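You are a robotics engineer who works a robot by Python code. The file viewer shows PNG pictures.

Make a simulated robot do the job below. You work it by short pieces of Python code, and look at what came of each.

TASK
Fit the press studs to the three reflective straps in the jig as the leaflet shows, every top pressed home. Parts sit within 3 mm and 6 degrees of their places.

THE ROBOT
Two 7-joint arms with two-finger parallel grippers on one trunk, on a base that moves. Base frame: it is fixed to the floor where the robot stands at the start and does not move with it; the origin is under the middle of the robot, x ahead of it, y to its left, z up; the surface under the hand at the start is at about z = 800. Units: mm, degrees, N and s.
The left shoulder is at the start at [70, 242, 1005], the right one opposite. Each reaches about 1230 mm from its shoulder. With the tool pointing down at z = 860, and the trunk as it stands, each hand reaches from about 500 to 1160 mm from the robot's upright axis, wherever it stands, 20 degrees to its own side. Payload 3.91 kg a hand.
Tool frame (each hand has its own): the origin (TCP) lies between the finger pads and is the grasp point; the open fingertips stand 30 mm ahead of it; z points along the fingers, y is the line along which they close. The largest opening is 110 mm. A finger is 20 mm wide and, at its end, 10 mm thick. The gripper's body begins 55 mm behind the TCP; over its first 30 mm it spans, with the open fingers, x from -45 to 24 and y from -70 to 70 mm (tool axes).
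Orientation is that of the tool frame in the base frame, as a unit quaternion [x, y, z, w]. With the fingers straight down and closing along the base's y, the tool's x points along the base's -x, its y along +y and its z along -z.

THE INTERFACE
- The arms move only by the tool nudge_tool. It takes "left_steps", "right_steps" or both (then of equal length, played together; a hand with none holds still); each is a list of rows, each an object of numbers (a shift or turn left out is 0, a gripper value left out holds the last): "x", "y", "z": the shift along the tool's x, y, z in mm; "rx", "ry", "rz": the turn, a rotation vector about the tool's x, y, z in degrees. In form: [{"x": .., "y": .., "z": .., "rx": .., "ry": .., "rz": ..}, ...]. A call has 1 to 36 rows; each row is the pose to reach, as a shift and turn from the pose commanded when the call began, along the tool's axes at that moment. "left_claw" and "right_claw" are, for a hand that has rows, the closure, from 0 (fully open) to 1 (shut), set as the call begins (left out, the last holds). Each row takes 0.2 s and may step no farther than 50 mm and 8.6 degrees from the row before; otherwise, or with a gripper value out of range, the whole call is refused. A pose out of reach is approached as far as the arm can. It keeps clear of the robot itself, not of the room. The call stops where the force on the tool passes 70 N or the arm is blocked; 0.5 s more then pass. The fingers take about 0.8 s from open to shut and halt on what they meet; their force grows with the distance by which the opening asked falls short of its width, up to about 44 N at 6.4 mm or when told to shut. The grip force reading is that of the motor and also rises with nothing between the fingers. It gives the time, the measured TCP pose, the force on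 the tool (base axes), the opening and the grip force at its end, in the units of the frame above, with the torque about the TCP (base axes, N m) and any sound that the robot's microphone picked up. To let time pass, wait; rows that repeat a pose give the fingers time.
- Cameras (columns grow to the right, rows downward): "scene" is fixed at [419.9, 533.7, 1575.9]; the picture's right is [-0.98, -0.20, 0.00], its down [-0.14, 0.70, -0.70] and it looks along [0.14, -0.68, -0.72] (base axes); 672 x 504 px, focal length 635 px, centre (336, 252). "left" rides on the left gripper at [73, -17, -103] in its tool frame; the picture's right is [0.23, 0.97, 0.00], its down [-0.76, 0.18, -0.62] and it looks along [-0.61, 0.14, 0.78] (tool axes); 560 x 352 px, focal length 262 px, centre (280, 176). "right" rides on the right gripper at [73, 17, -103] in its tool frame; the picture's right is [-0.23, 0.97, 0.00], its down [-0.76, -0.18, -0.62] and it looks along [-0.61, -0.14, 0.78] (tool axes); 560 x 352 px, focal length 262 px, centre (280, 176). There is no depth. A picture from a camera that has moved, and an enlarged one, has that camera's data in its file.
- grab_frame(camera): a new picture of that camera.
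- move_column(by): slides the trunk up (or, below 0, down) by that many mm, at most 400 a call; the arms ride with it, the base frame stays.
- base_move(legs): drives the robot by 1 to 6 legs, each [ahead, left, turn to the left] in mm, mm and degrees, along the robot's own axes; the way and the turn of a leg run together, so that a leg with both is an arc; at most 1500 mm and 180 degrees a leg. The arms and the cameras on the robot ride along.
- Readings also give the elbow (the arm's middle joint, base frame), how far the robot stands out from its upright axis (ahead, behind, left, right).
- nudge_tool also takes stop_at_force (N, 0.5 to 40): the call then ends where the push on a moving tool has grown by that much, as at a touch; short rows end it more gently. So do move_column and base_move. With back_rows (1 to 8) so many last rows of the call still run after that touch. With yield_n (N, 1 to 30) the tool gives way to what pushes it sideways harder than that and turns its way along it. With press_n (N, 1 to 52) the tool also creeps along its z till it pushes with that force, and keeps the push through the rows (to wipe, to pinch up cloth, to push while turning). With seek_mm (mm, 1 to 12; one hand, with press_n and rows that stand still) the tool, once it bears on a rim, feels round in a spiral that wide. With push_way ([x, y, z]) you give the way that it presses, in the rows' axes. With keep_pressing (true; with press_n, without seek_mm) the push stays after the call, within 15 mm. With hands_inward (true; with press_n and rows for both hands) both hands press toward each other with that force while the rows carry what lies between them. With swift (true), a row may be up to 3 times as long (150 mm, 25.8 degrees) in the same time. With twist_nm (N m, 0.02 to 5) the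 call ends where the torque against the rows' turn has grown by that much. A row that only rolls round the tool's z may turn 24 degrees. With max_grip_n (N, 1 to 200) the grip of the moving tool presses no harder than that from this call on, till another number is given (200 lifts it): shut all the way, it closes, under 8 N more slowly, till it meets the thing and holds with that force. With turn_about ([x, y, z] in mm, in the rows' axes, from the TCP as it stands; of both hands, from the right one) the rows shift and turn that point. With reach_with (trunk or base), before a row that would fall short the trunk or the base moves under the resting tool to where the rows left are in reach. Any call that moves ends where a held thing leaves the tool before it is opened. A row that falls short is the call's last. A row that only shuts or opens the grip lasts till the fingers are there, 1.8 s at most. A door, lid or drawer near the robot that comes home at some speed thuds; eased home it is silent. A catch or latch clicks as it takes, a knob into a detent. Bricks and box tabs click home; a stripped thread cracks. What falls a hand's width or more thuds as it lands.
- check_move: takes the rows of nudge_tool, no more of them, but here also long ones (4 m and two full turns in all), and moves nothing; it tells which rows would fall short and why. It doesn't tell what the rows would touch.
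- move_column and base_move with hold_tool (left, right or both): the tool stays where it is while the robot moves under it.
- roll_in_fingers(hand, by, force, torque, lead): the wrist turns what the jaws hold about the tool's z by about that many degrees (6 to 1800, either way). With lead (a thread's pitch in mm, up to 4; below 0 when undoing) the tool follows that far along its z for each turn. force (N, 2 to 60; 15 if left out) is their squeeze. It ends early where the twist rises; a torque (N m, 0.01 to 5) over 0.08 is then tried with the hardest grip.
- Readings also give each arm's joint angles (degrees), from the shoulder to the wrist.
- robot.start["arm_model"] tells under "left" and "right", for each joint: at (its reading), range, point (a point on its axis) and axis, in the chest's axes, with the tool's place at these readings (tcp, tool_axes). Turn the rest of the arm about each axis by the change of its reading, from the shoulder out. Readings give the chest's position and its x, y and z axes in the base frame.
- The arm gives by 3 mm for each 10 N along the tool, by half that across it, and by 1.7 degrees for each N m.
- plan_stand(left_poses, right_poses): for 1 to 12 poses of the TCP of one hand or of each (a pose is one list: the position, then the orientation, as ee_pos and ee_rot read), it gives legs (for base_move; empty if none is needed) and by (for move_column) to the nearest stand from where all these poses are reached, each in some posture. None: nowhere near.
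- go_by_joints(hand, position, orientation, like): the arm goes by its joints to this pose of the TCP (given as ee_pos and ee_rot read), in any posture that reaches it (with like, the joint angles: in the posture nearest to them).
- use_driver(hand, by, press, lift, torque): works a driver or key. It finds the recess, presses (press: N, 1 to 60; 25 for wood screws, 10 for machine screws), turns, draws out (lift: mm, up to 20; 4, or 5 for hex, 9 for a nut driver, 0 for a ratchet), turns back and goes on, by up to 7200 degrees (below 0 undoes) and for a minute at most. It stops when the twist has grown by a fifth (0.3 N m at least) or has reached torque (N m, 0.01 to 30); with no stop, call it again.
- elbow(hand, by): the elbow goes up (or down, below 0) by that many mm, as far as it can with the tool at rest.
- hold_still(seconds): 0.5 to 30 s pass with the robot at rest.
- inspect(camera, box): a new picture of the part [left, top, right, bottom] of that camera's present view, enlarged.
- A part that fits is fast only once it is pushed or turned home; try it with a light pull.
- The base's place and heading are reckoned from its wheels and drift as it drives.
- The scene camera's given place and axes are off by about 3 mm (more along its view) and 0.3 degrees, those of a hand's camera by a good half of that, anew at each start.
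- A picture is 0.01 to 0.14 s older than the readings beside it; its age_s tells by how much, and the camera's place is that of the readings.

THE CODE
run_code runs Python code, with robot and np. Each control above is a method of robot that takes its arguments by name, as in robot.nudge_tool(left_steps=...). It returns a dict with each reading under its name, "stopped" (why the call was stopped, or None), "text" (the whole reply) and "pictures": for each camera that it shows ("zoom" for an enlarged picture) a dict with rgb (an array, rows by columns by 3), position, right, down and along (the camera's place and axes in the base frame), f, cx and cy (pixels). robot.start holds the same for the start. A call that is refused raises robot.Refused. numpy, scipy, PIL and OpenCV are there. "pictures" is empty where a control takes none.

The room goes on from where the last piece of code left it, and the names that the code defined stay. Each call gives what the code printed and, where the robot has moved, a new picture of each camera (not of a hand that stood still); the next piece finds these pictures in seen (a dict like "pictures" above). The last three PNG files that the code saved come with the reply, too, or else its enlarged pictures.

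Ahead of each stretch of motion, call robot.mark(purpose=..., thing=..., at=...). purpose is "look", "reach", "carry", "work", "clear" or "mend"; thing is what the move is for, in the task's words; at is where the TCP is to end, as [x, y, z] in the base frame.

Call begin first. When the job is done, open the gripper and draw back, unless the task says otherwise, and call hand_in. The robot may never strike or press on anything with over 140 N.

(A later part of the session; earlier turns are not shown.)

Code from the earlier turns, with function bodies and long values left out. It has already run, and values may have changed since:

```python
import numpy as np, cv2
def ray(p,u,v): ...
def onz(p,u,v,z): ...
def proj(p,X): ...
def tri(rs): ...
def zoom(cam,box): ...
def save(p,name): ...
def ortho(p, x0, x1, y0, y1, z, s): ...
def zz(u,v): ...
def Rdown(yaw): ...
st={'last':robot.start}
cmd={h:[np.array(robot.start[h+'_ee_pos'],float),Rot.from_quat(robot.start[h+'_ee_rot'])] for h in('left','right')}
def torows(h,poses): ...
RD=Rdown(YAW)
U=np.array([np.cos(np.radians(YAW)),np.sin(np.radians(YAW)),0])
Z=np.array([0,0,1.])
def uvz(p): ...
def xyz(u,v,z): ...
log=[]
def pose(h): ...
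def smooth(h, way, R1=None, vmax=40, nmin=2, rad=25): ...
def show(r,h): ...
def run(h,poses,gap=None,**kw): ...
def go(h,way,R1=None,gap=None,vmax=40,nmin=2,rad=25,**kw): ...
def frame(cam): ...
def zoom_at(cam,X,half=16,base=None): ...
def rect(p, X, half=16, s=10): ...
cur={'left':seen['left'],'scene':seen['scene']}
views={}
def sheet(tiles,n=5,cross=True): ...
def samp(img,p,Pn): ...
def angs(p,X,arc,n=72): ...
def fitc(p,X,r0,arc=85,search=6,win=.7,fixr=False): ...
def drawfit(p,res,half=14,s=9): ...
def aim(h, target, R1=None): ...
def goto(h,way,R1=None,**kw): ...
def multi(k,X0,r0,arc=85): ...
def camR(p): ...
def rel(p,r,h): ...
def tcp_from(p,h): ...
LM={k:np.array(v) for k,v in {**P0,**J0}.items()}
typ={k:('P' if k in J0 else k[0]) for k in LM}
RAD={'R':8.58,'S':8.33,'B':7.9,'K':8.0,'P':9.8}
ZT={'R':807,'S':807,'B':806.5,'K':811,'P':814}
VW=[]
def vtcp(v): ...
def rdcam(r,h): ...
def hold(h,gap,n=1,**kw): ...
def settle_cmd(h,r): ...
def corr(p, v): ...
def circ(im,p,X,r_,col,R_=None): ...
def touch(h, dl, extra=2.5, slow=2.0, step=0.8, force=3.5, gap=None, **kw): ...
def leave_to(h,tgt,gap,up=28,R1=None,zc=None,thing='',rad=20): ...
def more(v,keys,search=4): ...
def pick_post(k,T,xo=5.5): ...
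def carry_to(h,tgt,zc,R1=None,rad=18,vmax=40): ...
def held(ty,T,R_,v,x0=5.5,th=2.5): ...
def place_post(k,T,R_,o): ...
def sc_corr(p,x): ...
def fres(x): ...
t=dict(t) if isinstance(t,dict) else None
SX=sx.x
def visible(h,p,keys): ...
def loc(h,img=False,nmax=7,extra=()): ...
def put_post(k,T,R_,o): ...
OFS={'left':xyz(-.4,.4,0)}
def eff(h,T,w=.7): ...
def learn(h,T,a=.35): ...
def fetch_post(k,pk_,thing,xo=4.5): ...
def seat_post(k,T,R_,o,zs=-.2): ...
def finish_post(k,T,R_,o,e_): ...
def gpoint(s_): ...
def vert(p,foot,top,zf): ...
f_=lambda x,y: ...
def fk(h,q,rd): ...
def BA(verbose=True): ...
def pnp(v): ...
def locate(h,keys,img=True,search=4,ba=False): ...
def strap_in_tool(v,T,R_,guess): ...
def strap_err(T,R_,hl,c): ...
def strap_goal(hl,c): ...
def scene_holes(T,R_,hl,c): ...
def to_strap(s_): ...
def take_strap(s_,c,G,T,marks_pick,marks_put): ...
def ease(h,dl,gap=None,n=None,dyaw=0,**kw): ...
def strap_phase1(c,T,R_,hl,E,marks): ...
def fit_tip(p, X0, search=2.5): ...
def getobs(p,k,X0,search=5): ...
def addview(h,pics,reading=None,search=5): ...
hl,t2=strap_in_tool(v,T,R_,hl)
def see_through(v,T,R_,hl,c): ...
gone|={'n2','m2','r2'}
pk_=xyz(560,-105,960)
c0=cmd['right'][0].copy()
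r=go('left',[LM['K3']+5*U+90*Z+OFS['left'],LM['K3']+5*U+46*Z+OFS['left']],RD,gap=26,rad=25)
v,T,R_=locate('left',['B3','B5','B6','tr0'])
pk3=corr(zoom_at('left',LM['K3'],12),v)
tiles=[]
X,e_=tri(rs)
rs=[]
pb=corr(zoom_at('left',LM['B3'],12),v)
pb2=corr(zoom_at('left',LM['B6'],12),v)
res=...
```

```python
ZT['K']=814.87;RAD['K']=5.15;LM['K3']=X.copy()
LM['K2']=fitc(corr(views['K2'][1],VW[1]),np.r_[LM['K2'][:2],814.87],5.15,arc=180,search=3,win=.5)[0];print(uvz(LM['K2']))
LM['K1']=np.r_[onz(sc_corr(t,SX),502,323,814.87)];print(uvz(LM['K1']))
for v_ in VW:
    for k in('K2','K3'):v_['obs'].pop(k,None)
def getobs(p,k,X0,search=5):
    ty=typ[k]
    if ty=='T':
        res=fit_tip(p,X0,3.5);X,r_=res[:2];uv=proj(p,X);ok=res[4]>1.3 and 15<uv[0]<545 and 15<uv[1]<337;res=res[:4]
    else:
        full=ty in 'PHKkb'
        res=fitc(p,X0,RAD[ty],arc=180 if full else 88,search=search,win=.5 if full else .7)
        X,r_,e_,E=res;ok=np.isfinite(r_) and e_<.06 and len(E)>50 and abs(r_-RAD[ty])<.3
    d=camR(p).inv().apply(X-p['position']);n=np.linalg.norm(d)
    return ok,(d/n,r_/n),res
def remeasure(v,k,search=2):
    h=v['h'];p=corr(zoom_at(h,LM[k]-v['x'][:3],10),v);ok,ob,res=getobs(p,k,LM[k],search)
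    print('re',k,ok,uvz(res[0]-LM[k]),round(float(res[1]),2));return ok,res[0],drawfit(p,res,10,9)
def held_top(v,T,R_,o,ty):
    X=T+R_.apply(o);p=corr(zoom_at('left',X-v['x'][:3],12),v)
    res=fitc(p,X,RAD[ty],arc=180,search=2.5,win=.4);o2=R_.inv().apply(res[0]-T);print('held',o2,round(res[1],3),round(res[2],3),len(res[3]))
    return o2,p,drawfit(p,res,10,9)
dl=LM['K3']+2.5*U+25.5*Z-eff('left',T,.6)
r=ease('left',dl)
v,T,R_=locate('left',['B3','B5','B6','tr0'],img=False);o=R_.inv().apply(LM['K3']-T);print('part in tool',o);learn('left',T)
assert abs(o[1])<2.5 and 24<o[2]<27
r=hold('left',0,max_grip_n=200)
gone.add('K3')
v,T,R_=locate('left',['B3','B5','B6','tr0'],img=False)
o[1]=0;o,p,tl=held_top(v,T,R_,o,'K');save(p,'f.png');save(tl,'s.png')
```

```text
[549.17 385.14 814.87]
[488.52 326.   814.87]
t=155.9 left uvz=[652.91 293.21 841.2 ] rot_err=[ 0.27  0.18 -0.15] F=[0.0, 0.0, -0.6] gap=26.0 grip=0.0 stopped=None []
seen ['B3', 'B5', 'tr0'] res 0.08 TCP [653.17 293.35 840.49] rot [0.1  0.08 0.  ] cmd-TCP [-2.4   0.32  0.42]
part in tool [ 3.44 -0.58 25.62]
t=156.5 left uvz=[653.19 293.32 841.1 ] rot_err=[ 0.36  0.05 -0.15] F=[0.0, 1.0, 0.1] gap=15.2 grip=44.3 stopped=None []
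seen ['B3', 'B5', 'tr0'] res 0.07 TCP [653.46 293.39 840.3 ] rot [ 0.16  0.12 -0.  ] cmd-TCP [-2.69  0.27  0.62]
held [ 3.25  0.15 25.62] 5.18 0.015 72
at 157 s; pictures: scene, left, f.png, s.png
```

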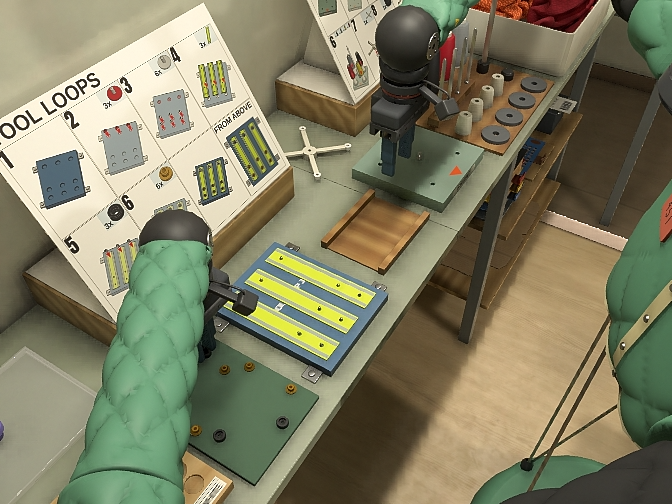

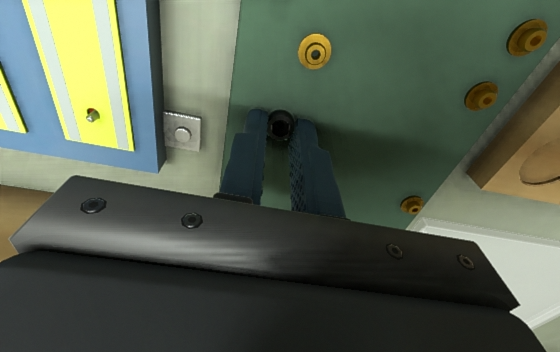

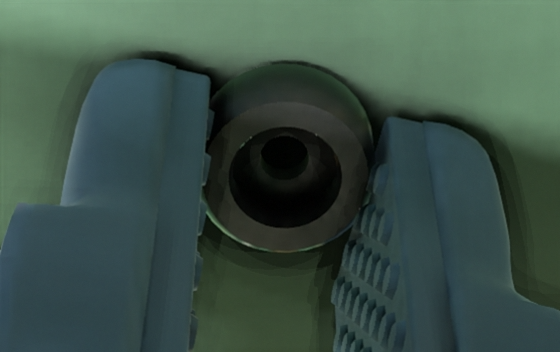

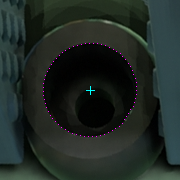

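```python
v_=dict(v);v_['obs']={k:x for k,x in v['obs'].items() if k!='tr0'};pnp(v_)
ok,Xn,tl=remeasure(v_,'tr0')
HT={'K':6.5,'b':6.8}
def top_err(T,R_,o,k,ty): return T+R_.apply(o+[0,0,HT[ty]])-LM['t'+k]
def top_goal(o,k,ty): return LM['t'+k]-RD.apply(o+[0,0,HT[ty]])
Tg=top_goal(o,'r0','K')
robot.mark(purpose='carry',thing='black socket',at=[float(x) for x in Tg-5.3*Z])
r=carry_to('left',Tg+6*Z+OFS['left'],880,rad=16)
v,T,R_=locate('left',['tr1','tr2','B3','B5','B6','B2'])
o,p,tl=held_top(v,T,R_,o,'K');e=top_err(T,R_,o,'r0','K');print('error',uvz(e))
im=p['rgb'].copy();circ(im,p,LM['tr0'],1.13,(255,0,0));circ(im,p,LM['tr0']-.8*Z,2,(255,0,0));save(cv2.resize(im,None,fx=2,fy=2),'f.png')
```

```text
re tr0 True [0.21 0.08 0.  ] 1.13
t=158.2 left uvz=[666.88 199.08 860.8 ] rot_err=[ 0.36  0.05 -0.15] F=[0.2, -0.1, -0.1] gap=15.2 grip=44.1 stopped=None []
seen ['tr1', 'tr2', 'B3', 'B6'] res 0.29 TCP [666.82 199.92 861.35] rot [ 0.03 -0.01  0.02] cmd-TCP [-2.43 -1.8  -0.06]
held [ 3.22  0.15 25.62] 5.184 0.012 71
error [0.9  2.63 6.06]
at 158 s; pictures: scene, left, s.png, f.png
```

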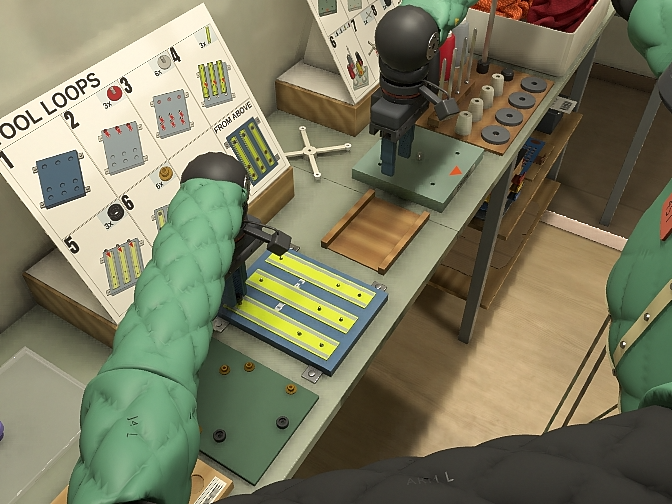

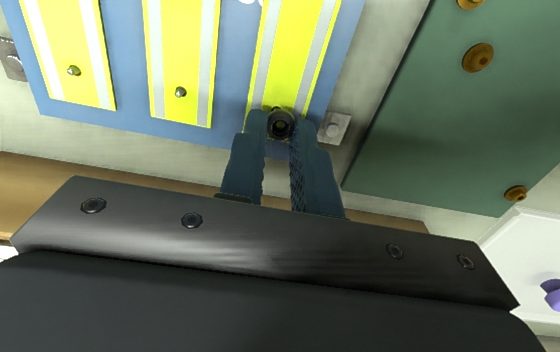

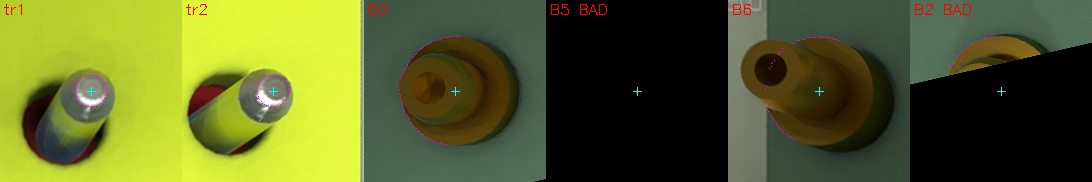

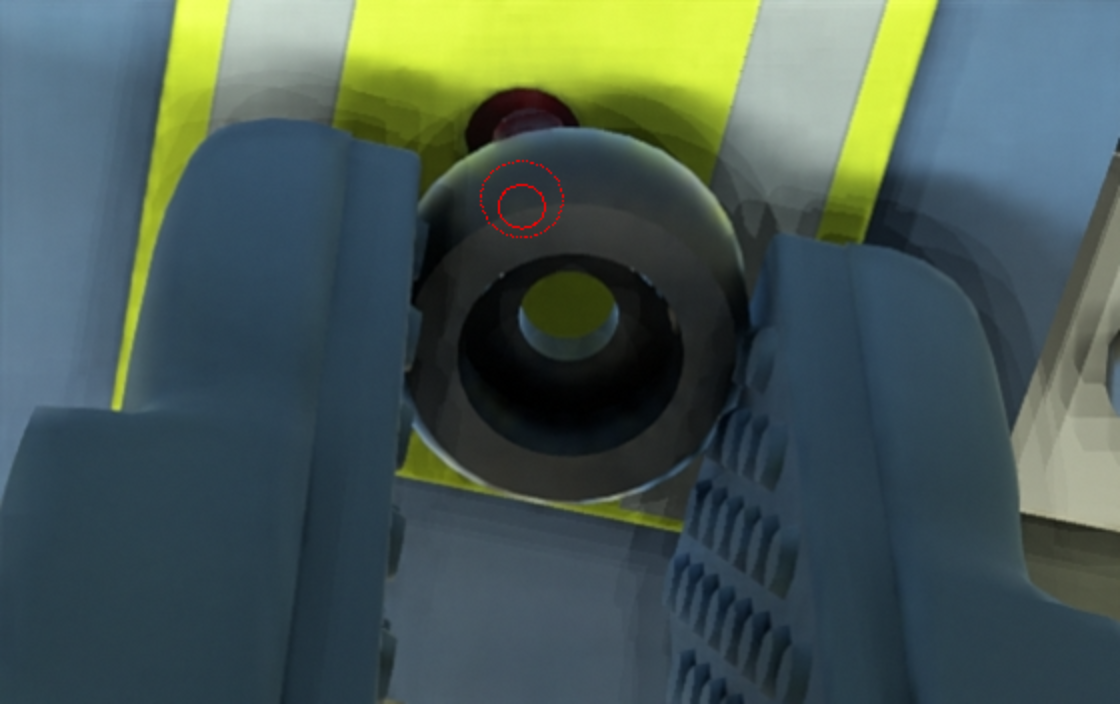

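```python
LM['tr0']=Xn.copy();OFS['left']=xyz(-2.1,.2,0)
def through(v,T,R_,o,k,ty):
    p=corr(zoom_at('left',T+R_.apply(o)-v['x'][:3],12),v);im=np.clip(255*(p['rgb']/255.)**.6,0,255).astype(np.uint8)
    circ(im,p,LM['t'+k],1.13,(255,0,0));circ(im,p,LM['t'+k]-.8*Z,2,(255,0,0))
    c_=proj(p,T+R_.apply(o+[0,0,2])).astype(int);im=im[max(0,c_[1]-120):c_[1]+110,max(0,c_[0]-150):c_[0]+150]
    return cv2.resize(im,None,fx=3,fy=3,interpolation=cv2.INTER_CUBIC)
e=top_err(eff('left',T,.6),R_,o,'r0','K')
r=ease('left',-e+1.0*Z)
v,T,R_=locate('left',['tr1','tr2','B3','B6'],img=False);e=top_err(T,R_,o,'r0','K');print('error',uvz(e))
save(through(v,T,R_,o,'r0','K'),'f.png')
```

```text
t=159.0 left uvz=[666.81 197.02 856.5 ] rot_err=[ 0.36  0.05 -0.15] F=[0.2, -0.2, 0.0] gap=15.2 grip=43.9 stopped=None []
seen ['tr1', 'tr2', 'B3', 'B6'] res 0.28 TCP [666.69 197.44 856.77] rot [ 0.04 -0.06  0.01] cmd-TCP [-2.79 -0.67 -0.54]
error [0.58 0.08 1.48]
at 159 s; pictures: scene, left, f.png
```

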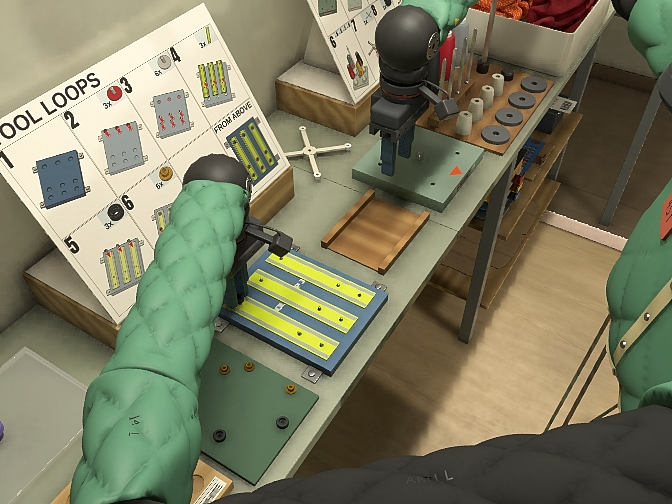

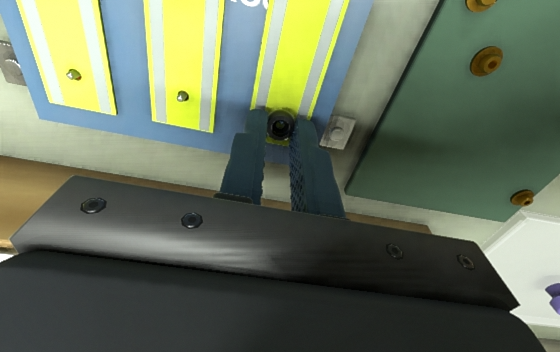

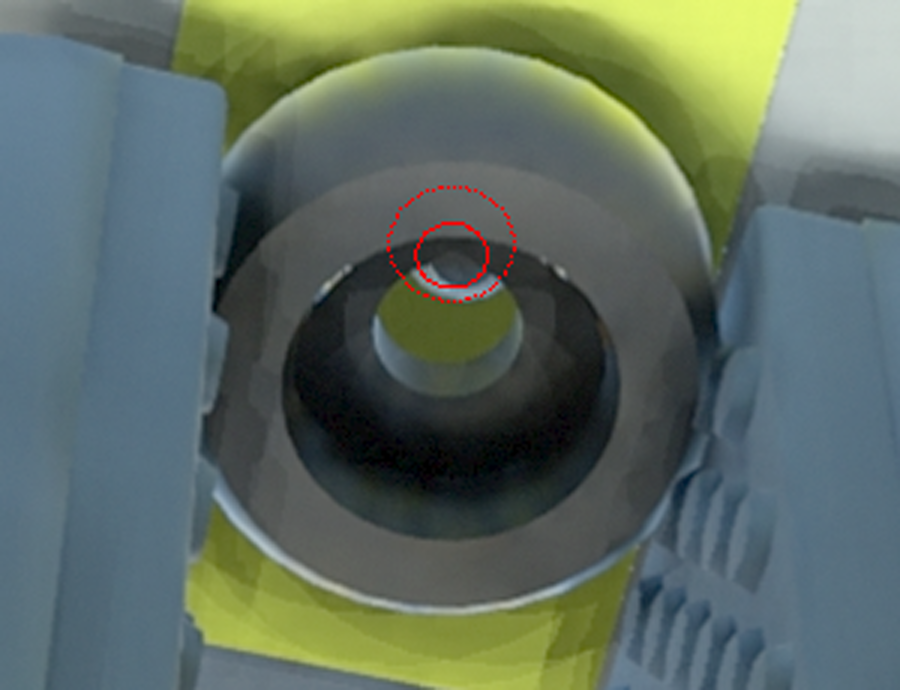

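```python
r=ease('left',-e*[.8,.8,1]-3.0*Z,n=4)
v,T,R_=locate('left',['tr1','tr2','B3','B6'],img=False);o,p,tl=held_top(v,T,R_,o,'K');e=top_err(T,R_,o,'r0','K');print('error',uvz(e))
save(through(v,T,R_,o,'r0','K'),'f.png')
```

```text
t=160.1 left uvz=[666.29 197.25 850.8 ] rot_err=[ 0.36  0.05 -0.15] F=[-0.2, -0.7, 0.4] gap=15.2 grip=43.9 stopped=None []
seen ['tr1', 'tr2', 'B3', 'B6'] res 0.28 TCP [665.91 197.99 852.36] rot [ 0.03 -0.03  0.01] cmd-TCP [-2.48 -1.29 -0.62]
held [ 3.23  0.14 25.62] 5.184 0.013 71
error [-0.21  0.62 -2.93]
at 160 s; pictures: scene, left, f.png
```

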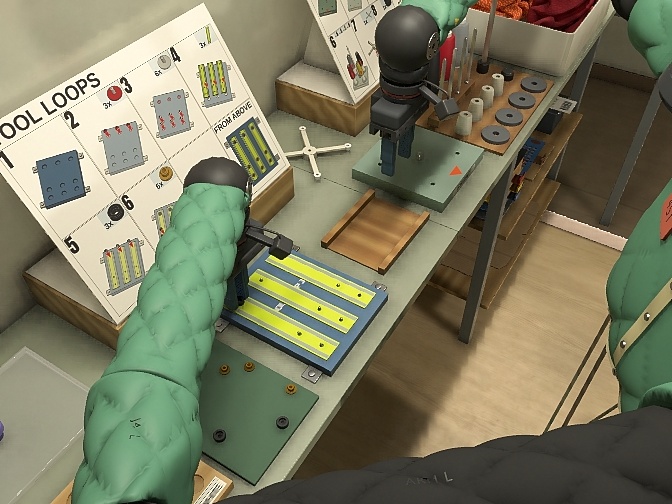

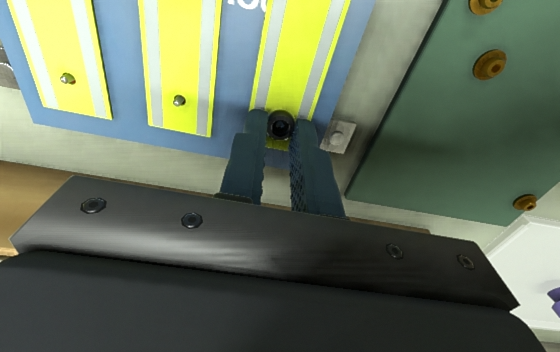

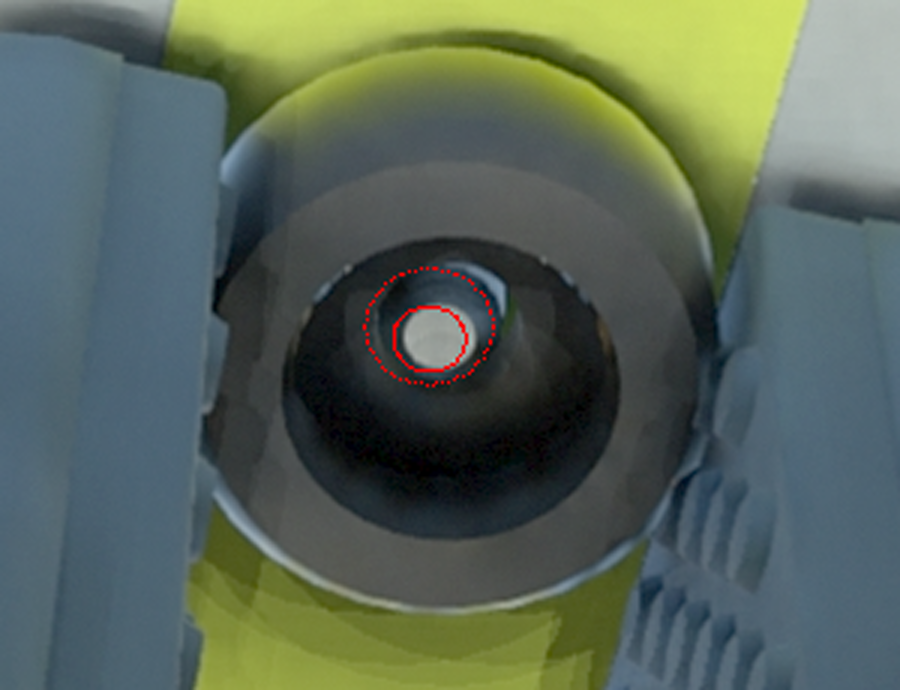

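```python
robot.mark(purpose='work',thing='black socket',at=[float(x) for x in T-2.4*Z])
def press(h,F,n=4):
    c0,Rc=cmd[h][0].copy(),cmd[h][1]
    r=robot.nudge_tool(**{h+'_steps':[{'z':0.}]*n},press_n=F);st['last']=r;log.append((h,r));show(r,h);return r
r=press('left',35);print(r['text'])
v,T,R_=locate('left',['tr1','tr2','B3','B6'],img=False);o,p,tl=held_top(v,T,R_,o,'K');e=top_err(T,R_,o,'r0','K');print('error',uvz(e))
save(through(v,T,R_,o,'r0','K'),'f.png')
```

```text
t=161.0 left uvz=[666.48 197.32 847.6 ] rot_err=[ 0.27  0.18 -0.28] F=[-2.5, 4.3, 33.5] gap=15.2 grip=44.1 stopped=None ['heard: snap']
time_s: 161.0
left_ee_pos: [693.2, -51.0, 847.6]
left_ee_rot: [0.182, 0.983, 0.002, -0.002]
left_wrist_force: [-2.5, 4.3, 33.5]
left_mean force: [0.36, 1.71, 17.66]
left_ft_torque: [0.14, 0.19, -0.14]
left_finger_gap: 15.2
left_grasp_force: 44.1
left_joint angles: [82.6, 24.6, -95.1, 104.7, 81.1, -84.0, 59.9]
left_elbow: [570.0, 432.8, 1100.3]
right_ee_pos: [486.2, -294.7, 961.7]
right_ee_rot: [0.179, 0.984, 0.0, -0.001]
right_wrist_force: [-0.6, 0.6, -0.2]
right_mean force: [-0.12, -0.1, -0.1]
right_ft_torque: [0.0, 0.0, -0.03]
right_finger_gap: 45.9
right_grasp_force: 0.1
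right_joint angles: [107.8, 71.3, -111.9, 141.8, -90.8, 82.5, -89.8]
right_elbow: [272.5, -743.4, 1220.6]
left joints allow a turn about the tool's z of: [230.0, -110.0]
trunk travel left (down, up): [-616.0, 324.0]
robot x, y, heading: [0.2, 2.4, 0.1]
stands out: [744.0, 270.0, 507.0, 829.0]
chest position: [7.3, -2.6, 1169.9]
chest axes: [[1.0, 0.0002, -0.0059], [-0.0002, 1.0, 0.0022], [0.0059, -0.0022, 1.0]]
heard: snap
stops so far: 1
seen ['tr1', 'tr2', 'B3', 'B6'] res 0.25 TCP [666.15 197.71 848.84] rot [ 0.05 -0.12 -0.18] cmd-TCP [-2.72 -1.01  2.9 ]
held [ 2.66  0.29 25.62] 5.245 0.014 69
error [ 0.65  0.53 -6.45]
at 161 s; pictures: scene, left, f.png
```

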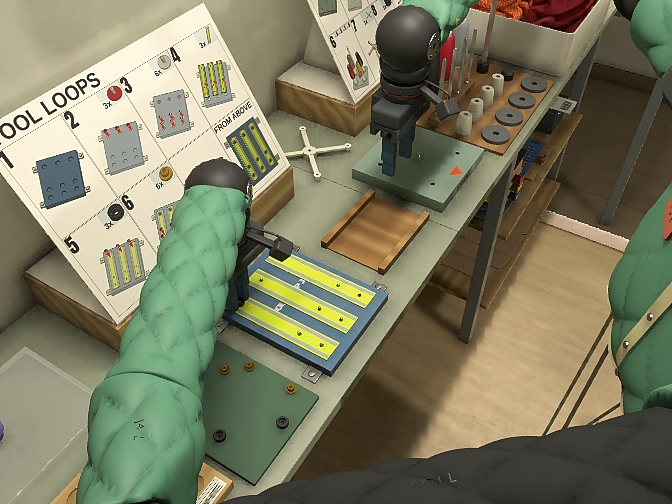

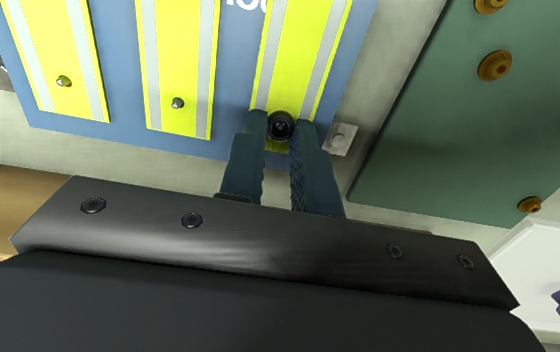

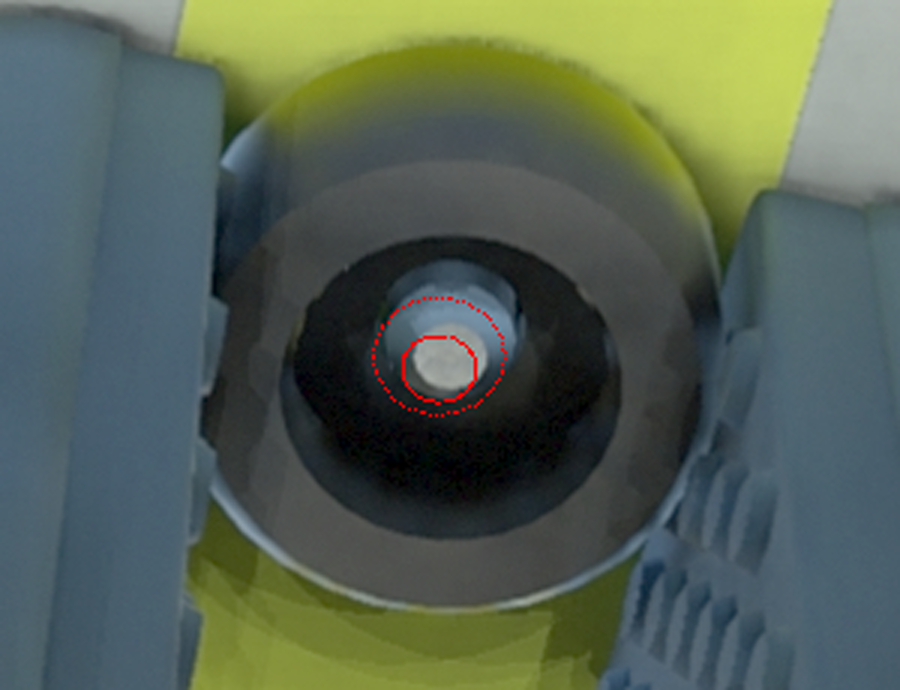

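```python
r=robot.hold_still(seconds=.5);st['last']=r;show(r,'left')
def tip_in_top(ty,o):
    # where the post's tip and the top's rim lie in the picture: this holds still if both rise together
    cur['left']=frame('left');T_,Rr=tcp_from(cur['left'],'left');p=zoom_at('left',T_+Rr.apply(o),12)
    X=fitc(p,T_+Rr.apply(o),RAD[ty],arc=180,search=2,win=.4)[0]
    return p,X
v,T,R_=locate('left',['tr1','tr2','B3','B6'],img=False);T_press=T.copy()
pa,Xa=tip_in_top('K',o)
cmd['left'][0][2]=T[2]
r=ease('left',2.2*Z,n=2)
v,T,R_=locate('left',['tr1','tr2','B3','B6'],img=False);print('rose',T[2]-T_press[2])
pb,Xb=tip_in_top('K',o)
save(np.hstack([np.clip(255*(x['rgb']/255.)**.6,0,255).astype(np.uint8) for x in(pa,pb)]),'f.png')
```

```text
t=161.5 left uvz=[666.57 197.36 847.6 ] rot_err=[ 0.29  0.3  -0.28] F=[-2.6, 4.6, 33.4] gap=14.9 grip=43.3 stopped=None []
seen ['tr1', 'tr2', 'B3', 'B6'] res 0.27 TCP [666.23 197.68 848.79] rot [ 0.05 -0.04 -0.13] cmd-TCP [-2.8  -0.98  2.95]
t=162.2 left uvz=[666.66 197.39 847.5 ] rot_err=[ 0.17  0.32 -0.28] F=[-6.6, 1.5, 28.2] gap=14.9 grip=44.0 stopped=None []
seen ['tr1', 'tr2', 'B3', 'B6'] res 0.29 TCP [666.33 197.68 848.77] rot [ 0.01  0.09 -0.09] cmd-TCP [-2.9  -0.98  2.22]
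rose -0.018579984290909124
at 162 s; pictures: scene, f.png
```

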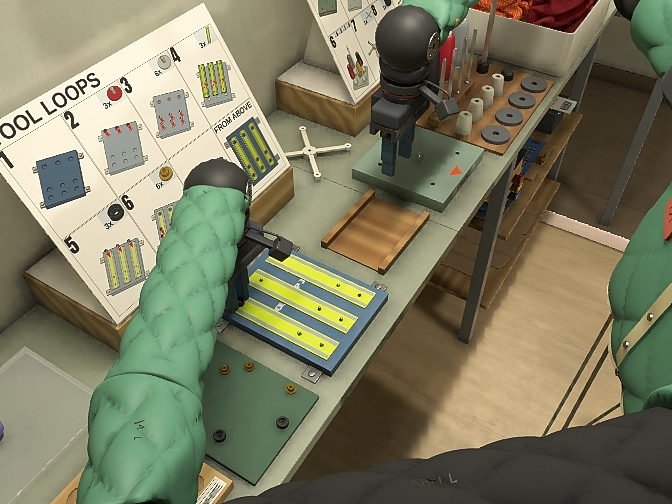

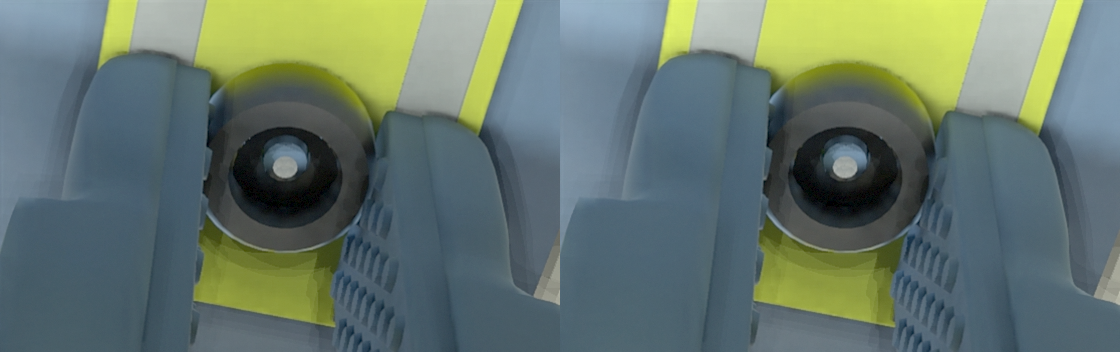

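```python
r=ease('left',10.3*Z,n=4)
v,T,R_=locate('left',['tr1','tr2','B3','B6'],img=False);print('rose',T[2]-T_press[2])
pb,Xb=tip_in_top('K',o)
save(np.hstack([np.clip(255*(x['rgb']/255.)**.6,0,255).astype(np.uint8) for x in(pa,pb)]),'f.png')
cur['scene']=sc_corr(frame('scene'),SX);save(zoom_at('scene',LM['m0']+20*U,50),'g.png')
```

```text
t=163.1 left uvz=[666.98 197.4  847.6 ] rot_err=[ 0.31  0.41 -0.17] F=[-2.3, 0.6, 7.3] gap=14.9 grip=44.0 stopped=None []
seen ['tr1', 'tr2', 'B3', 'B6'] res 0.27 TCP [666.68 197.72 848.83] rot [ 0.04  0.11 -0.01] cmd-TCP [-3.25 -1.02 12.46]
rose 0.03676887072492718
at 163 s; pictures: scene, f.png, g.png
```

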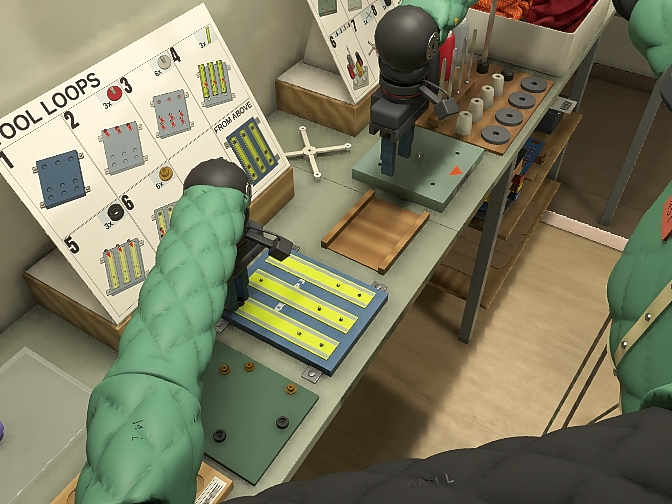

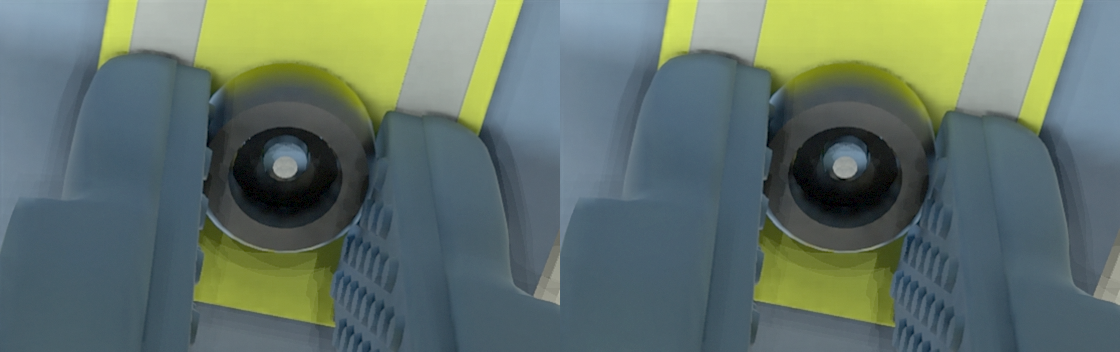

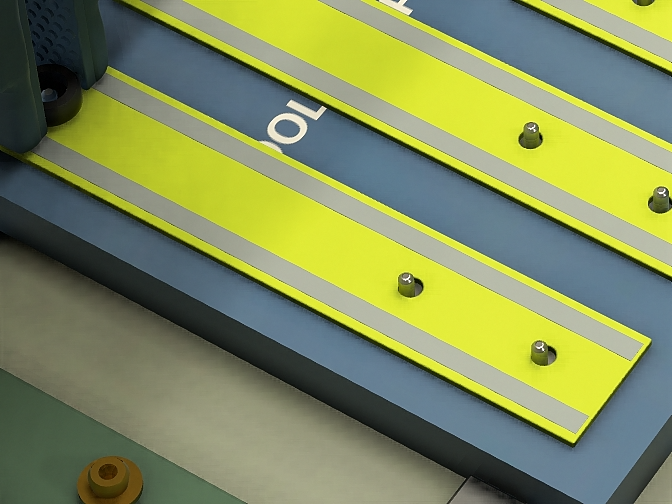

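```python
r=ease('left',5.4*Z,n=3)
v,T,R_=locate('left',['tr1','tr2','B3','B6'],img=False);print('rose',T[2]-T_press[2])
pb,Xb=tip_in_top('K',o)
save(np.hstack([np.clip(255*(x['rgb']/255.)**.6,0,255).astype(np.uint8) for x in(pa,pb)]),'f.png')
cur['scene']=sc_corr(frame('scene'),SX);save(zoom_at('scene',LM['m0']+20*U,50),'g.png')
```

```text
t=164.1 left uvz=[665.45 197.79 853.2 ] rot_err=[ 0.36  0.05 -0.17] F=[0.7, -0.3, -0.5] gap=14.9 grip=44.3 stopped=None []
seen ['tr1', 'tr2', 'B3', 'B6'] res 0.28 TCP [665.87 198.39 853.14] rot [ 0.02 -0.08  0.  ] cmd-TCP [-2.44 -1.69 13.55]
rose 4.351767046305554
at 164 s; pictures: scene, left, f.png, g.png
```

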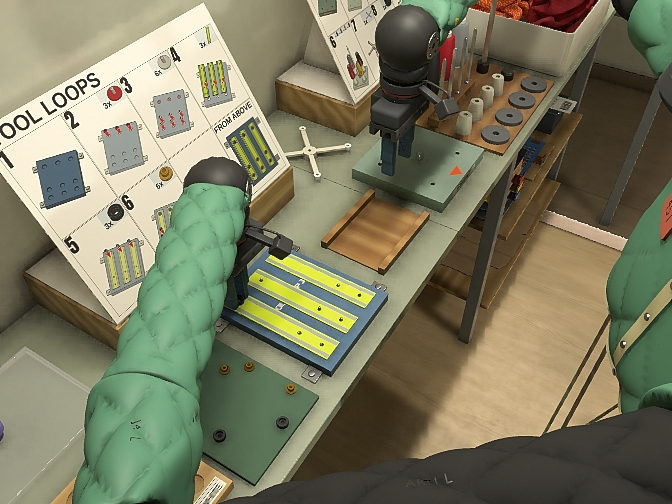

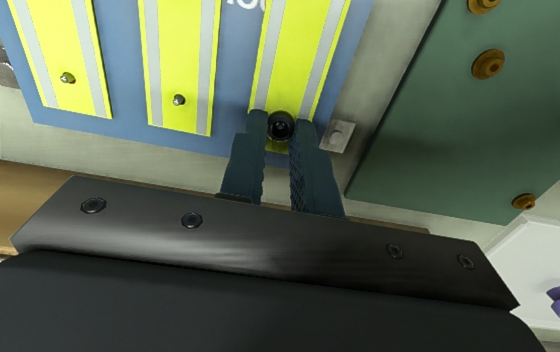

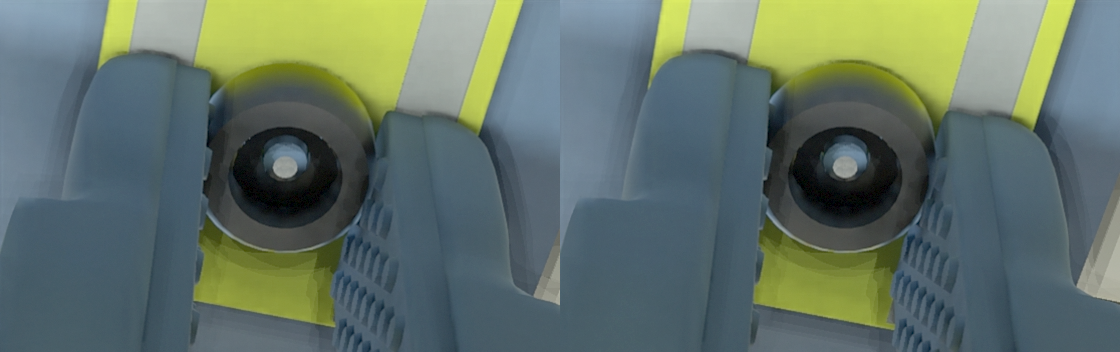

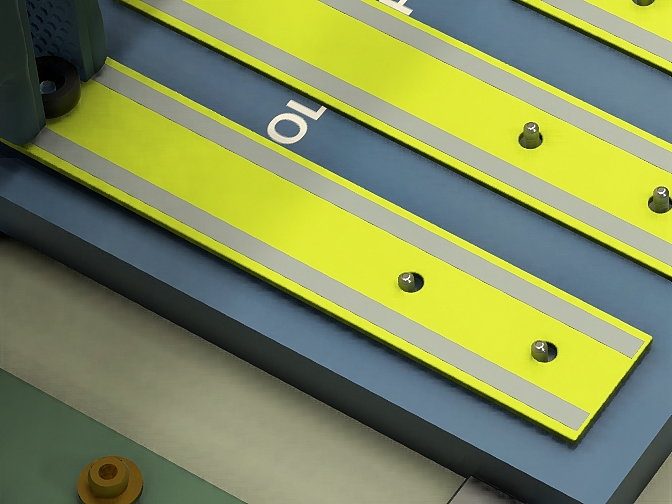

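```python
cmd['left'][0][2]-=13.9
dl=T_press-T;dl[:2]*=.8;dl[2]-=.3
r=ease('left',dl,n=4)
v,T,R_=locate('left',['tr1','tr2','B3','B6'],img=False);print('from pressed',uvz(T-T_press))
cur['scene']=sc_corr(frame('scene'),SX);save(zoom_at('scene',LM['m0']+20*U,50),'g.png')
```

```text
t=165.1 left uvz=[665.51 197.06 849.1 ] rot_err=[ 0.36  0.05 -0.17] F=[0.9, 0.5, 1.0] gap=14.9 grip=44.1 stopped=None []
seen ['tr1', 'tr2', 'B3', 'B6'] res 0.24 TCP [666.02 197.2  849.08] rot [ 0.01 -0.12  0.01] cmd-TCP [-2.31 -1.06 -0.94]
from pressed [-0.21 -0.48  0.29]
at 165 s; pictures: scene, left, g.png
```

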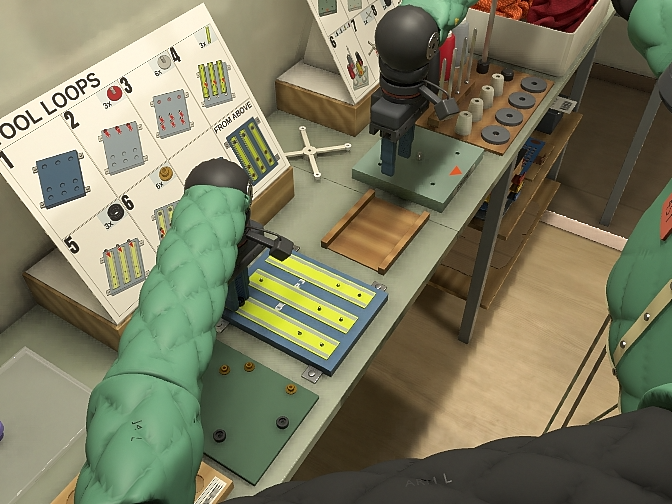

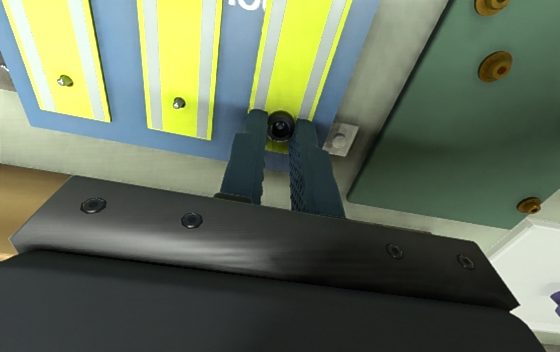

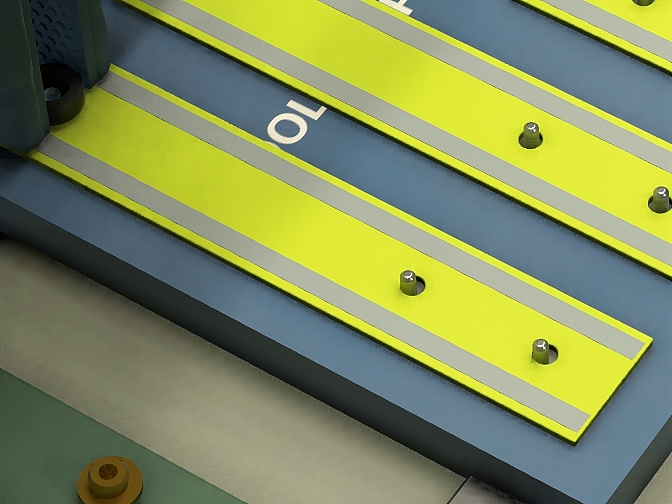

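```python
for k in('tr1','tr2'):
    ok,Xn,tl=remeasure(v,k)
    if ok:LM[k]=Xn.copy()
OFS['left']=xyz(-2.2,-.5,0)
RAD['k']=5.15;RAD['b']=2.25
LM['kr0']=np.r_[LM['tr0'][:2],ZT['P']+2.1+6.5];typ['kr0']='k'
def fetch_top(k,pk_,thing,marks_pick,marks_put,xo=2.5):
    isK=k[0]=='K';ty='K' if isK else 'b';zt=25.5 if isK else 29.8;gap=26 if isK else 19
    known=any(k in v['obs'] for v in VW) or k=='K2'
    robot.mark(purpose='reach',thing=thing,at=[float(x) for x in LM[k]+xo*U+zt*Z])
    leave_to('left',LM[k]+xo*U+(zt+17)*Z+OFS['left'],max(gap,st['last']['left_finger_gap']+8),zc=882,rad=16)
    v,T,R_=locate('left',marks_pick+([k] if known else []),img=False)
    ok,Xn,tl=remeasure(v,k,4)
    assert ok
    LM[k]=Xn.copy()
    E=eff('left',T,.6);E[2]=.5*T[2]+.5*(cmd['left'][0][2]+.3)
    ease('left',LM[k]+xo*U+zt*Z-E,gap=gap if st['last']['left_finger_gap']>gap+3 else None)
    v,T,R_=locate('left',marks_pick+([k] if isK else []),img=False);o=R_.inv().apply(LM[k]-T);print('part in tool',o);learn('left',T,.25)
    q1=zoom_at('left',T+R_.apply([4,0,28]),14)
    if abs(o[1])>3 or abs(o[2]-zt)>1.6 or abs(o[0])>6.5:
        save(q1,'f.png');raise Exception('check the pick')
    r=hold('left',0);gone.add(k)
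    assert (13.5<r['left_finger_gap']<17.5) if isK else (7<r['left_finger_gap']<11)
    o[1]=0
    if not isK:o[2]-=4.9
    Tg=top_goal(o,pk_,ty)
    robot.mark(purpose='carry',thing=thing,at=[float(x) for x in Tg-5.3*Z])
    carry_to('left',Tg+6*Z+OFS['left'],880,rad=16)
    v,T,R_=locate('left',marks_put)
    o,p,tl=held_top(v,T,R_,o,ty);print('error',uvz(top_err(T,R_,o,pk_,ty)))
    im=p['rgb'].copy();circ(im,p,LM['t'+pk_],1.13,(255,0,0));circ(im,p,T+R_.apply(o),RAD[ty],(0,255,0));save(np.hstack([q1['rgb'],im]),'f.png')
    return v,T,R_,o
v,T,R_,o=fetch_top('K2','r1','black socket',['B2','B3'],['tr2','kr0','B6'])
```

```text
re tr1 True [-0.08 -0.3   0.  ] 1.13
re tr2 True [0.14 0.13 0.  ] 1.13
t=168.3 left uvz=[553.55 387.26 856.2 ] rot_err=[ 0.36  0.05 -0.17] F=[-0.1, 0.4, -0.3] gap=25.9 grip=0.0 stopped=None []
seen ['B2', 'B3', 'K2'] res 0.03 TCP [553.11 386.84 857.66] rot [ 0.19 -0.    0.07] cmd-TCP [-3.64 -2.2  -0.29]
re K2 True [ 0.03 -0.02  0.  ] 5.14
t=169.7 left uvz=[553.37 384.63 840.1 ] rot_err=[ 0.36  0.05 -0.17] F=[0.1, -0.3, -0.5] gap=25.9 grip=0.1 stopped=None []
seen ['K2'] res 0.01 TCP [553.06 385.3  840.36] rot [ 0.28 -0.02  0.02] cmd-TCP [-4.14 -1.36 -0.28]
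part in tool [ 3.83 -0.3  25.49]
t=170.5 left uvz=[553.8 384.9 839.7] rot_err=[ 0.36  0.05 -0.17] F=[-0.7, -0.2, -1.0] gap=14.9 grip=44.3 stopped=None []
t=173.5 left uvz=[666.76 141.41 859.3 ] rot_err=[ 0.36  0.05 -0.17] F=[-0.3, -0.4, -0.1] gap=14.9 grip=44.2 stopped=None []
seen ['tr2', 'kr0'] res 0.04 TCP [666.36 141.96 859.98] rot [0.19 0.02 0.16] cmd-TCP [-2.4  -1.49  1.18]
held [ 4.25  0.44 25.49] 5.173 0.069 68
error [-0.75  1.3   4.83]
at 174 s; pictures: scene, left, s.png, f.png
```

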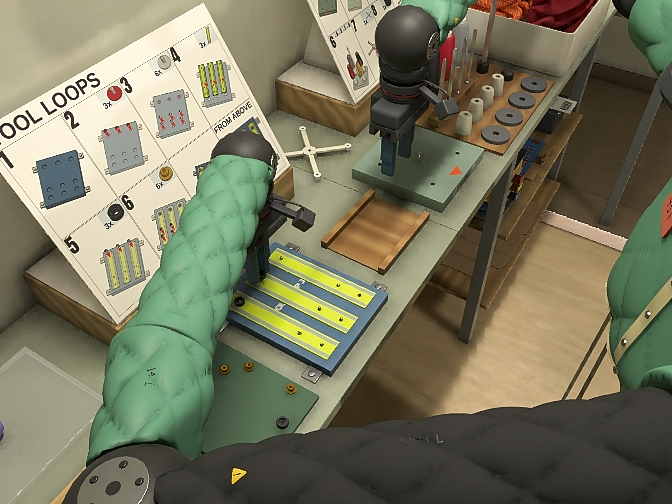

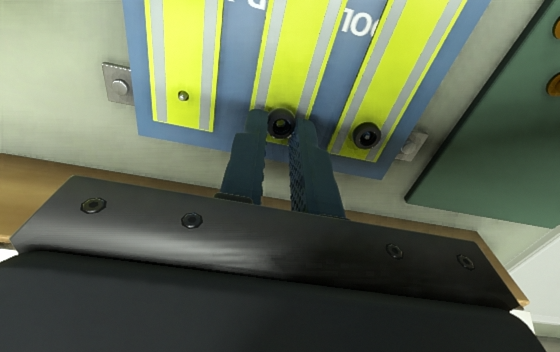

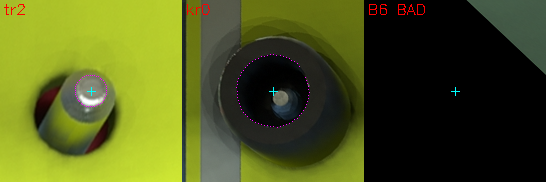

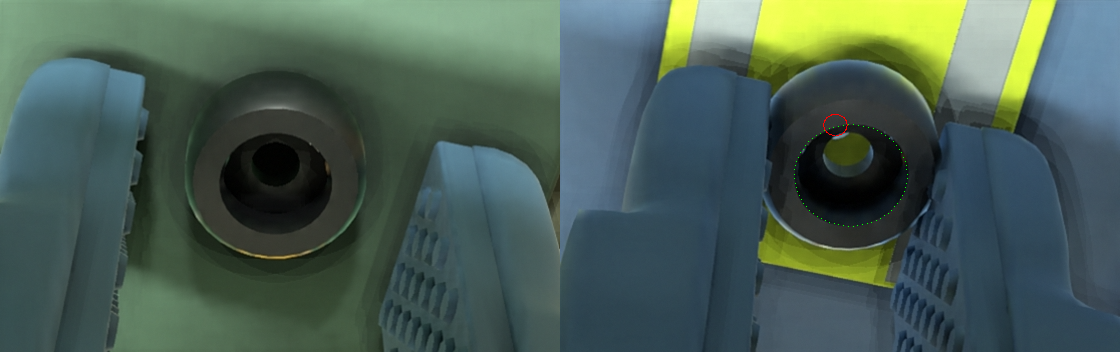

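```python
def through(v,T,R_,o,k,ty):
    p=corr(zoom_at('left',T+R_.apply(o)-v['x'][:3],12),v);im=np.clip(255*(p['rgb']/255.)**.6,0,255).astype(np.uint8)
    c_=proj(p,T+R_.apply(o+[0,0,2]));x0,y0=max(0,int(c_[0])-130),max(0,int(c_[1])-110);S=3
    im=cv2.resize(im[y0:y0+215,x0:x0+260],None,fx=S,fy=S,interpolation=cv2.INTER_CUBIC)
    q=dict(p);q['f']=p['f']*S;q['cx']=(p['cx']-x0)*S;q['cy']=(p['cy']-y0)*S
    circ(im,q,LM['t'+k],1.13,(255,0,0));circ(im,q,LM['t'+k]-.8*Z,2,(255,0,0));circ(im,q,T+R_.apply(o),RAD[ty],(0,255,0))
    if ty=='K':circ(im,q,T+R_.apply(o+[0,0,4]),2.26,(0,255,0))
    return im
o=np.array([3.9,.2,25.49])
def near_top(k,ty,T,R_,o,marks,dz=1.0):
    e=top_err(eff('left',T,.5),R_,o,k,ty)
    ease('left',-e+dz*Z)
    v,T,R_=locate('left',marks,img=False);e=top_err(T,R_,o,k,ty);print('error',uvz(e));learn('left',T,.25)
    save(through(v,T,R_,o,k,ty),'f.png');return v,T,R_,e
v,T,R_,e=near_top('r1','K',T,R_,o,['tr2','kr0'])
```

```text
t=174.3 left uvz=[667.95 140.79 856.7 ] rot_err=[ 0.36  0.05 -0.17] F=[-0.6, -1.0, 0.2] gap=14.9 grip=44.0 stopped=None []
seen ['tr2', 'kr0'] res 0.03 TCP [667.43 140.97 857.23] rot [0.19 0.09 0.13] cmd-TCP [-3.21 -1.18  0.1 ]
error [0.63 0.06 2.08]
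at 174 s; pictures: scene, f.png
```

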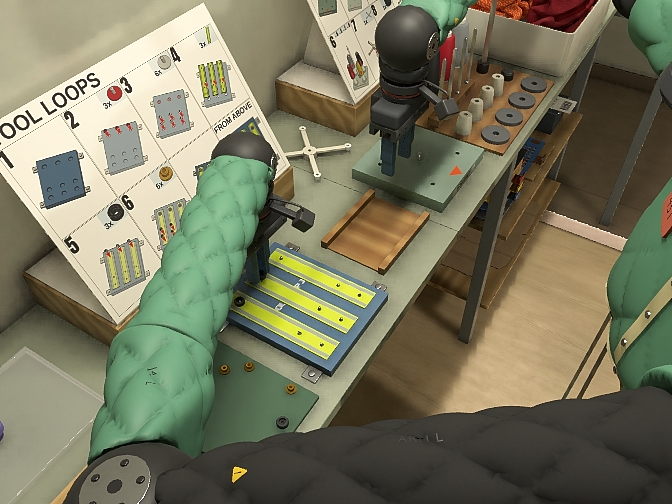

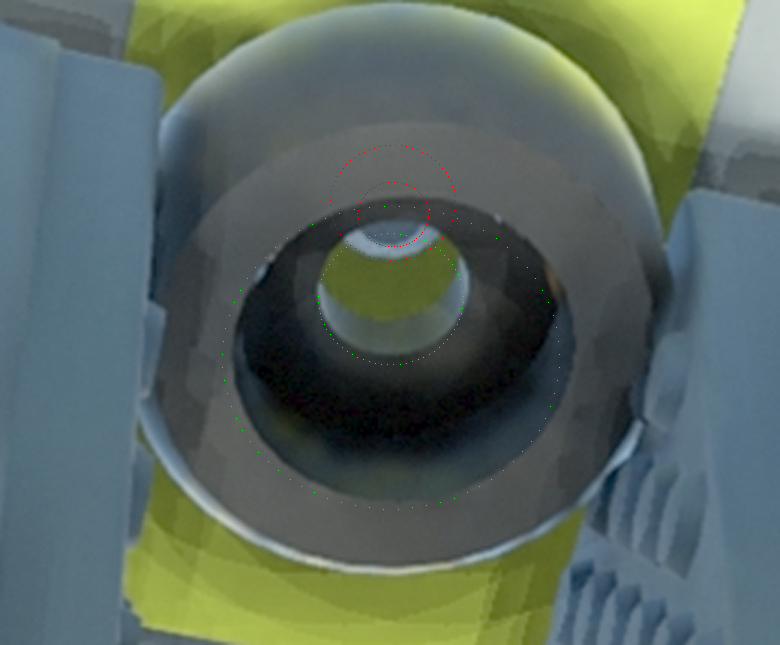

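```python
o=np.array([4.25,.1,25.49]);e=top_err(T,R_,o,'r1','K')
def slip(k,ty,T,R_,o,e,marks):
    r=ease('left',-e*[.8,.8,1]-3.0*Z,n=4)
    v,T,R_=locate('left',marks,img=False);e=top_err(T,R_,o,k,ty);print('error',uvz(e))
    save(through(v,T,R_,o,k,ty),'f.png')
    return v,T,R_,e,(e[2]<-1.4 and np.linalg.norm(e[:2])<1.1)
def press_pull(k,ty,T,o,marks,thing,F=35,lift=1.8):
    robot.mark(purpose='work',thing=thing,at=[float(x) for x in np.r_[T[:2],LM['t'+k][2]-5.3+HT[ty]+o[2]]])
    r=press('left',F);snap='snap' in r['text']
    v,Tp,R_=locate('left',marks,img=False);print('pressed',uvz(top_err(Tp,R_,o,k,ty)),'snap',snap)
    pa=zoom_at('left',Tp+R_.apply(o)-v['x'][:3],12)
    give=.395*r['left_wrist_force'][2];cmd['left'][0][2]=Tp[2]-give
    if not snap: save(pa,'f.png');return v,Tp,R_,False
    ease('left',(give+lift)*Z,n=5)
    v,T,R_=locate('left',marks,img=False);print('rose',uvz(T-Tp))
    pb=zoom_at('left',T+R_.apply(o)-v['x'][:3],12)
    save(np.hstack([np.clip(255*(x['rgb']/255.)**.6,0,255).astype(np.uint8) for x in(pa,pb)]),'f.png')
    st['Tp']=Tp
    return v,T,R_,True
def set_down(T,marks):
    dl=st['Tp']-T;dl[:2]*=.7;dl[2]-=.3
    ease('left',dl,n=3)
    v,T,R_=locate('left',marks,img=False);print('from pressed',uvz(T-st['Tp']));return v,T,R_
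mk=['tr2','kr0']
v,T,R_,e,ok=slip('r1','K',T,R_,o,e,mk)
if ok: v,T,R_,ok=press_pull('r1','K',T,o,mk,'black socket')
```

```text
t=175.6 left uvz=[666.91 141.58 851.5 ] rot_err=[ 0.36  0.05 -0.17] F=[-0.5, 0.4, 0.5] gap=14.9 grip=44.3 stopped=None []
seen ['tr2', 'kr0'] res 0.02 TCP [666.8  140.87 851.36] rot [0.17 0.13 0.12] cmd-TCP [-2.81 -1.04  0.88]
error [-0.36 -0.16 -3.78]
t=176.5 left uvz=[667.45 141.56 848.3 ] rot_err=[ 0.45 -0.08 -0.17] F=[-1.9, 4.2, 34.9] gap=14.9 grip=44.0 stopped=None ['heard: snap']
seen ['tr2', 'kr0'] res 0.02 TCP [667.22 140.93 848.68] rot [ 0.19 -0.12  0.17] cmd-TCP [-3.23 -1.1   3.56]
pressed [ 0.18 -0.05 -6.48] snap True
t=177.8 left uvz=[668.14 140.01 848.8 ] rot_err=[ 0.47  0.03 -0.17] F=[1.3, -0.5, 0.0] gap=14.8 grip=44.3 stopped=None []
seen ['tr2', 'kr0'] res 0.02 TCP [667.74 140.78 849.26] rot [ 0.33 -0.01  0.19] cmd-TCP [-3.74 -0.95  1.22]
rose [ 0.52 -0.14  0.58]
at 178 s; pictures: scene, left, f.png
```

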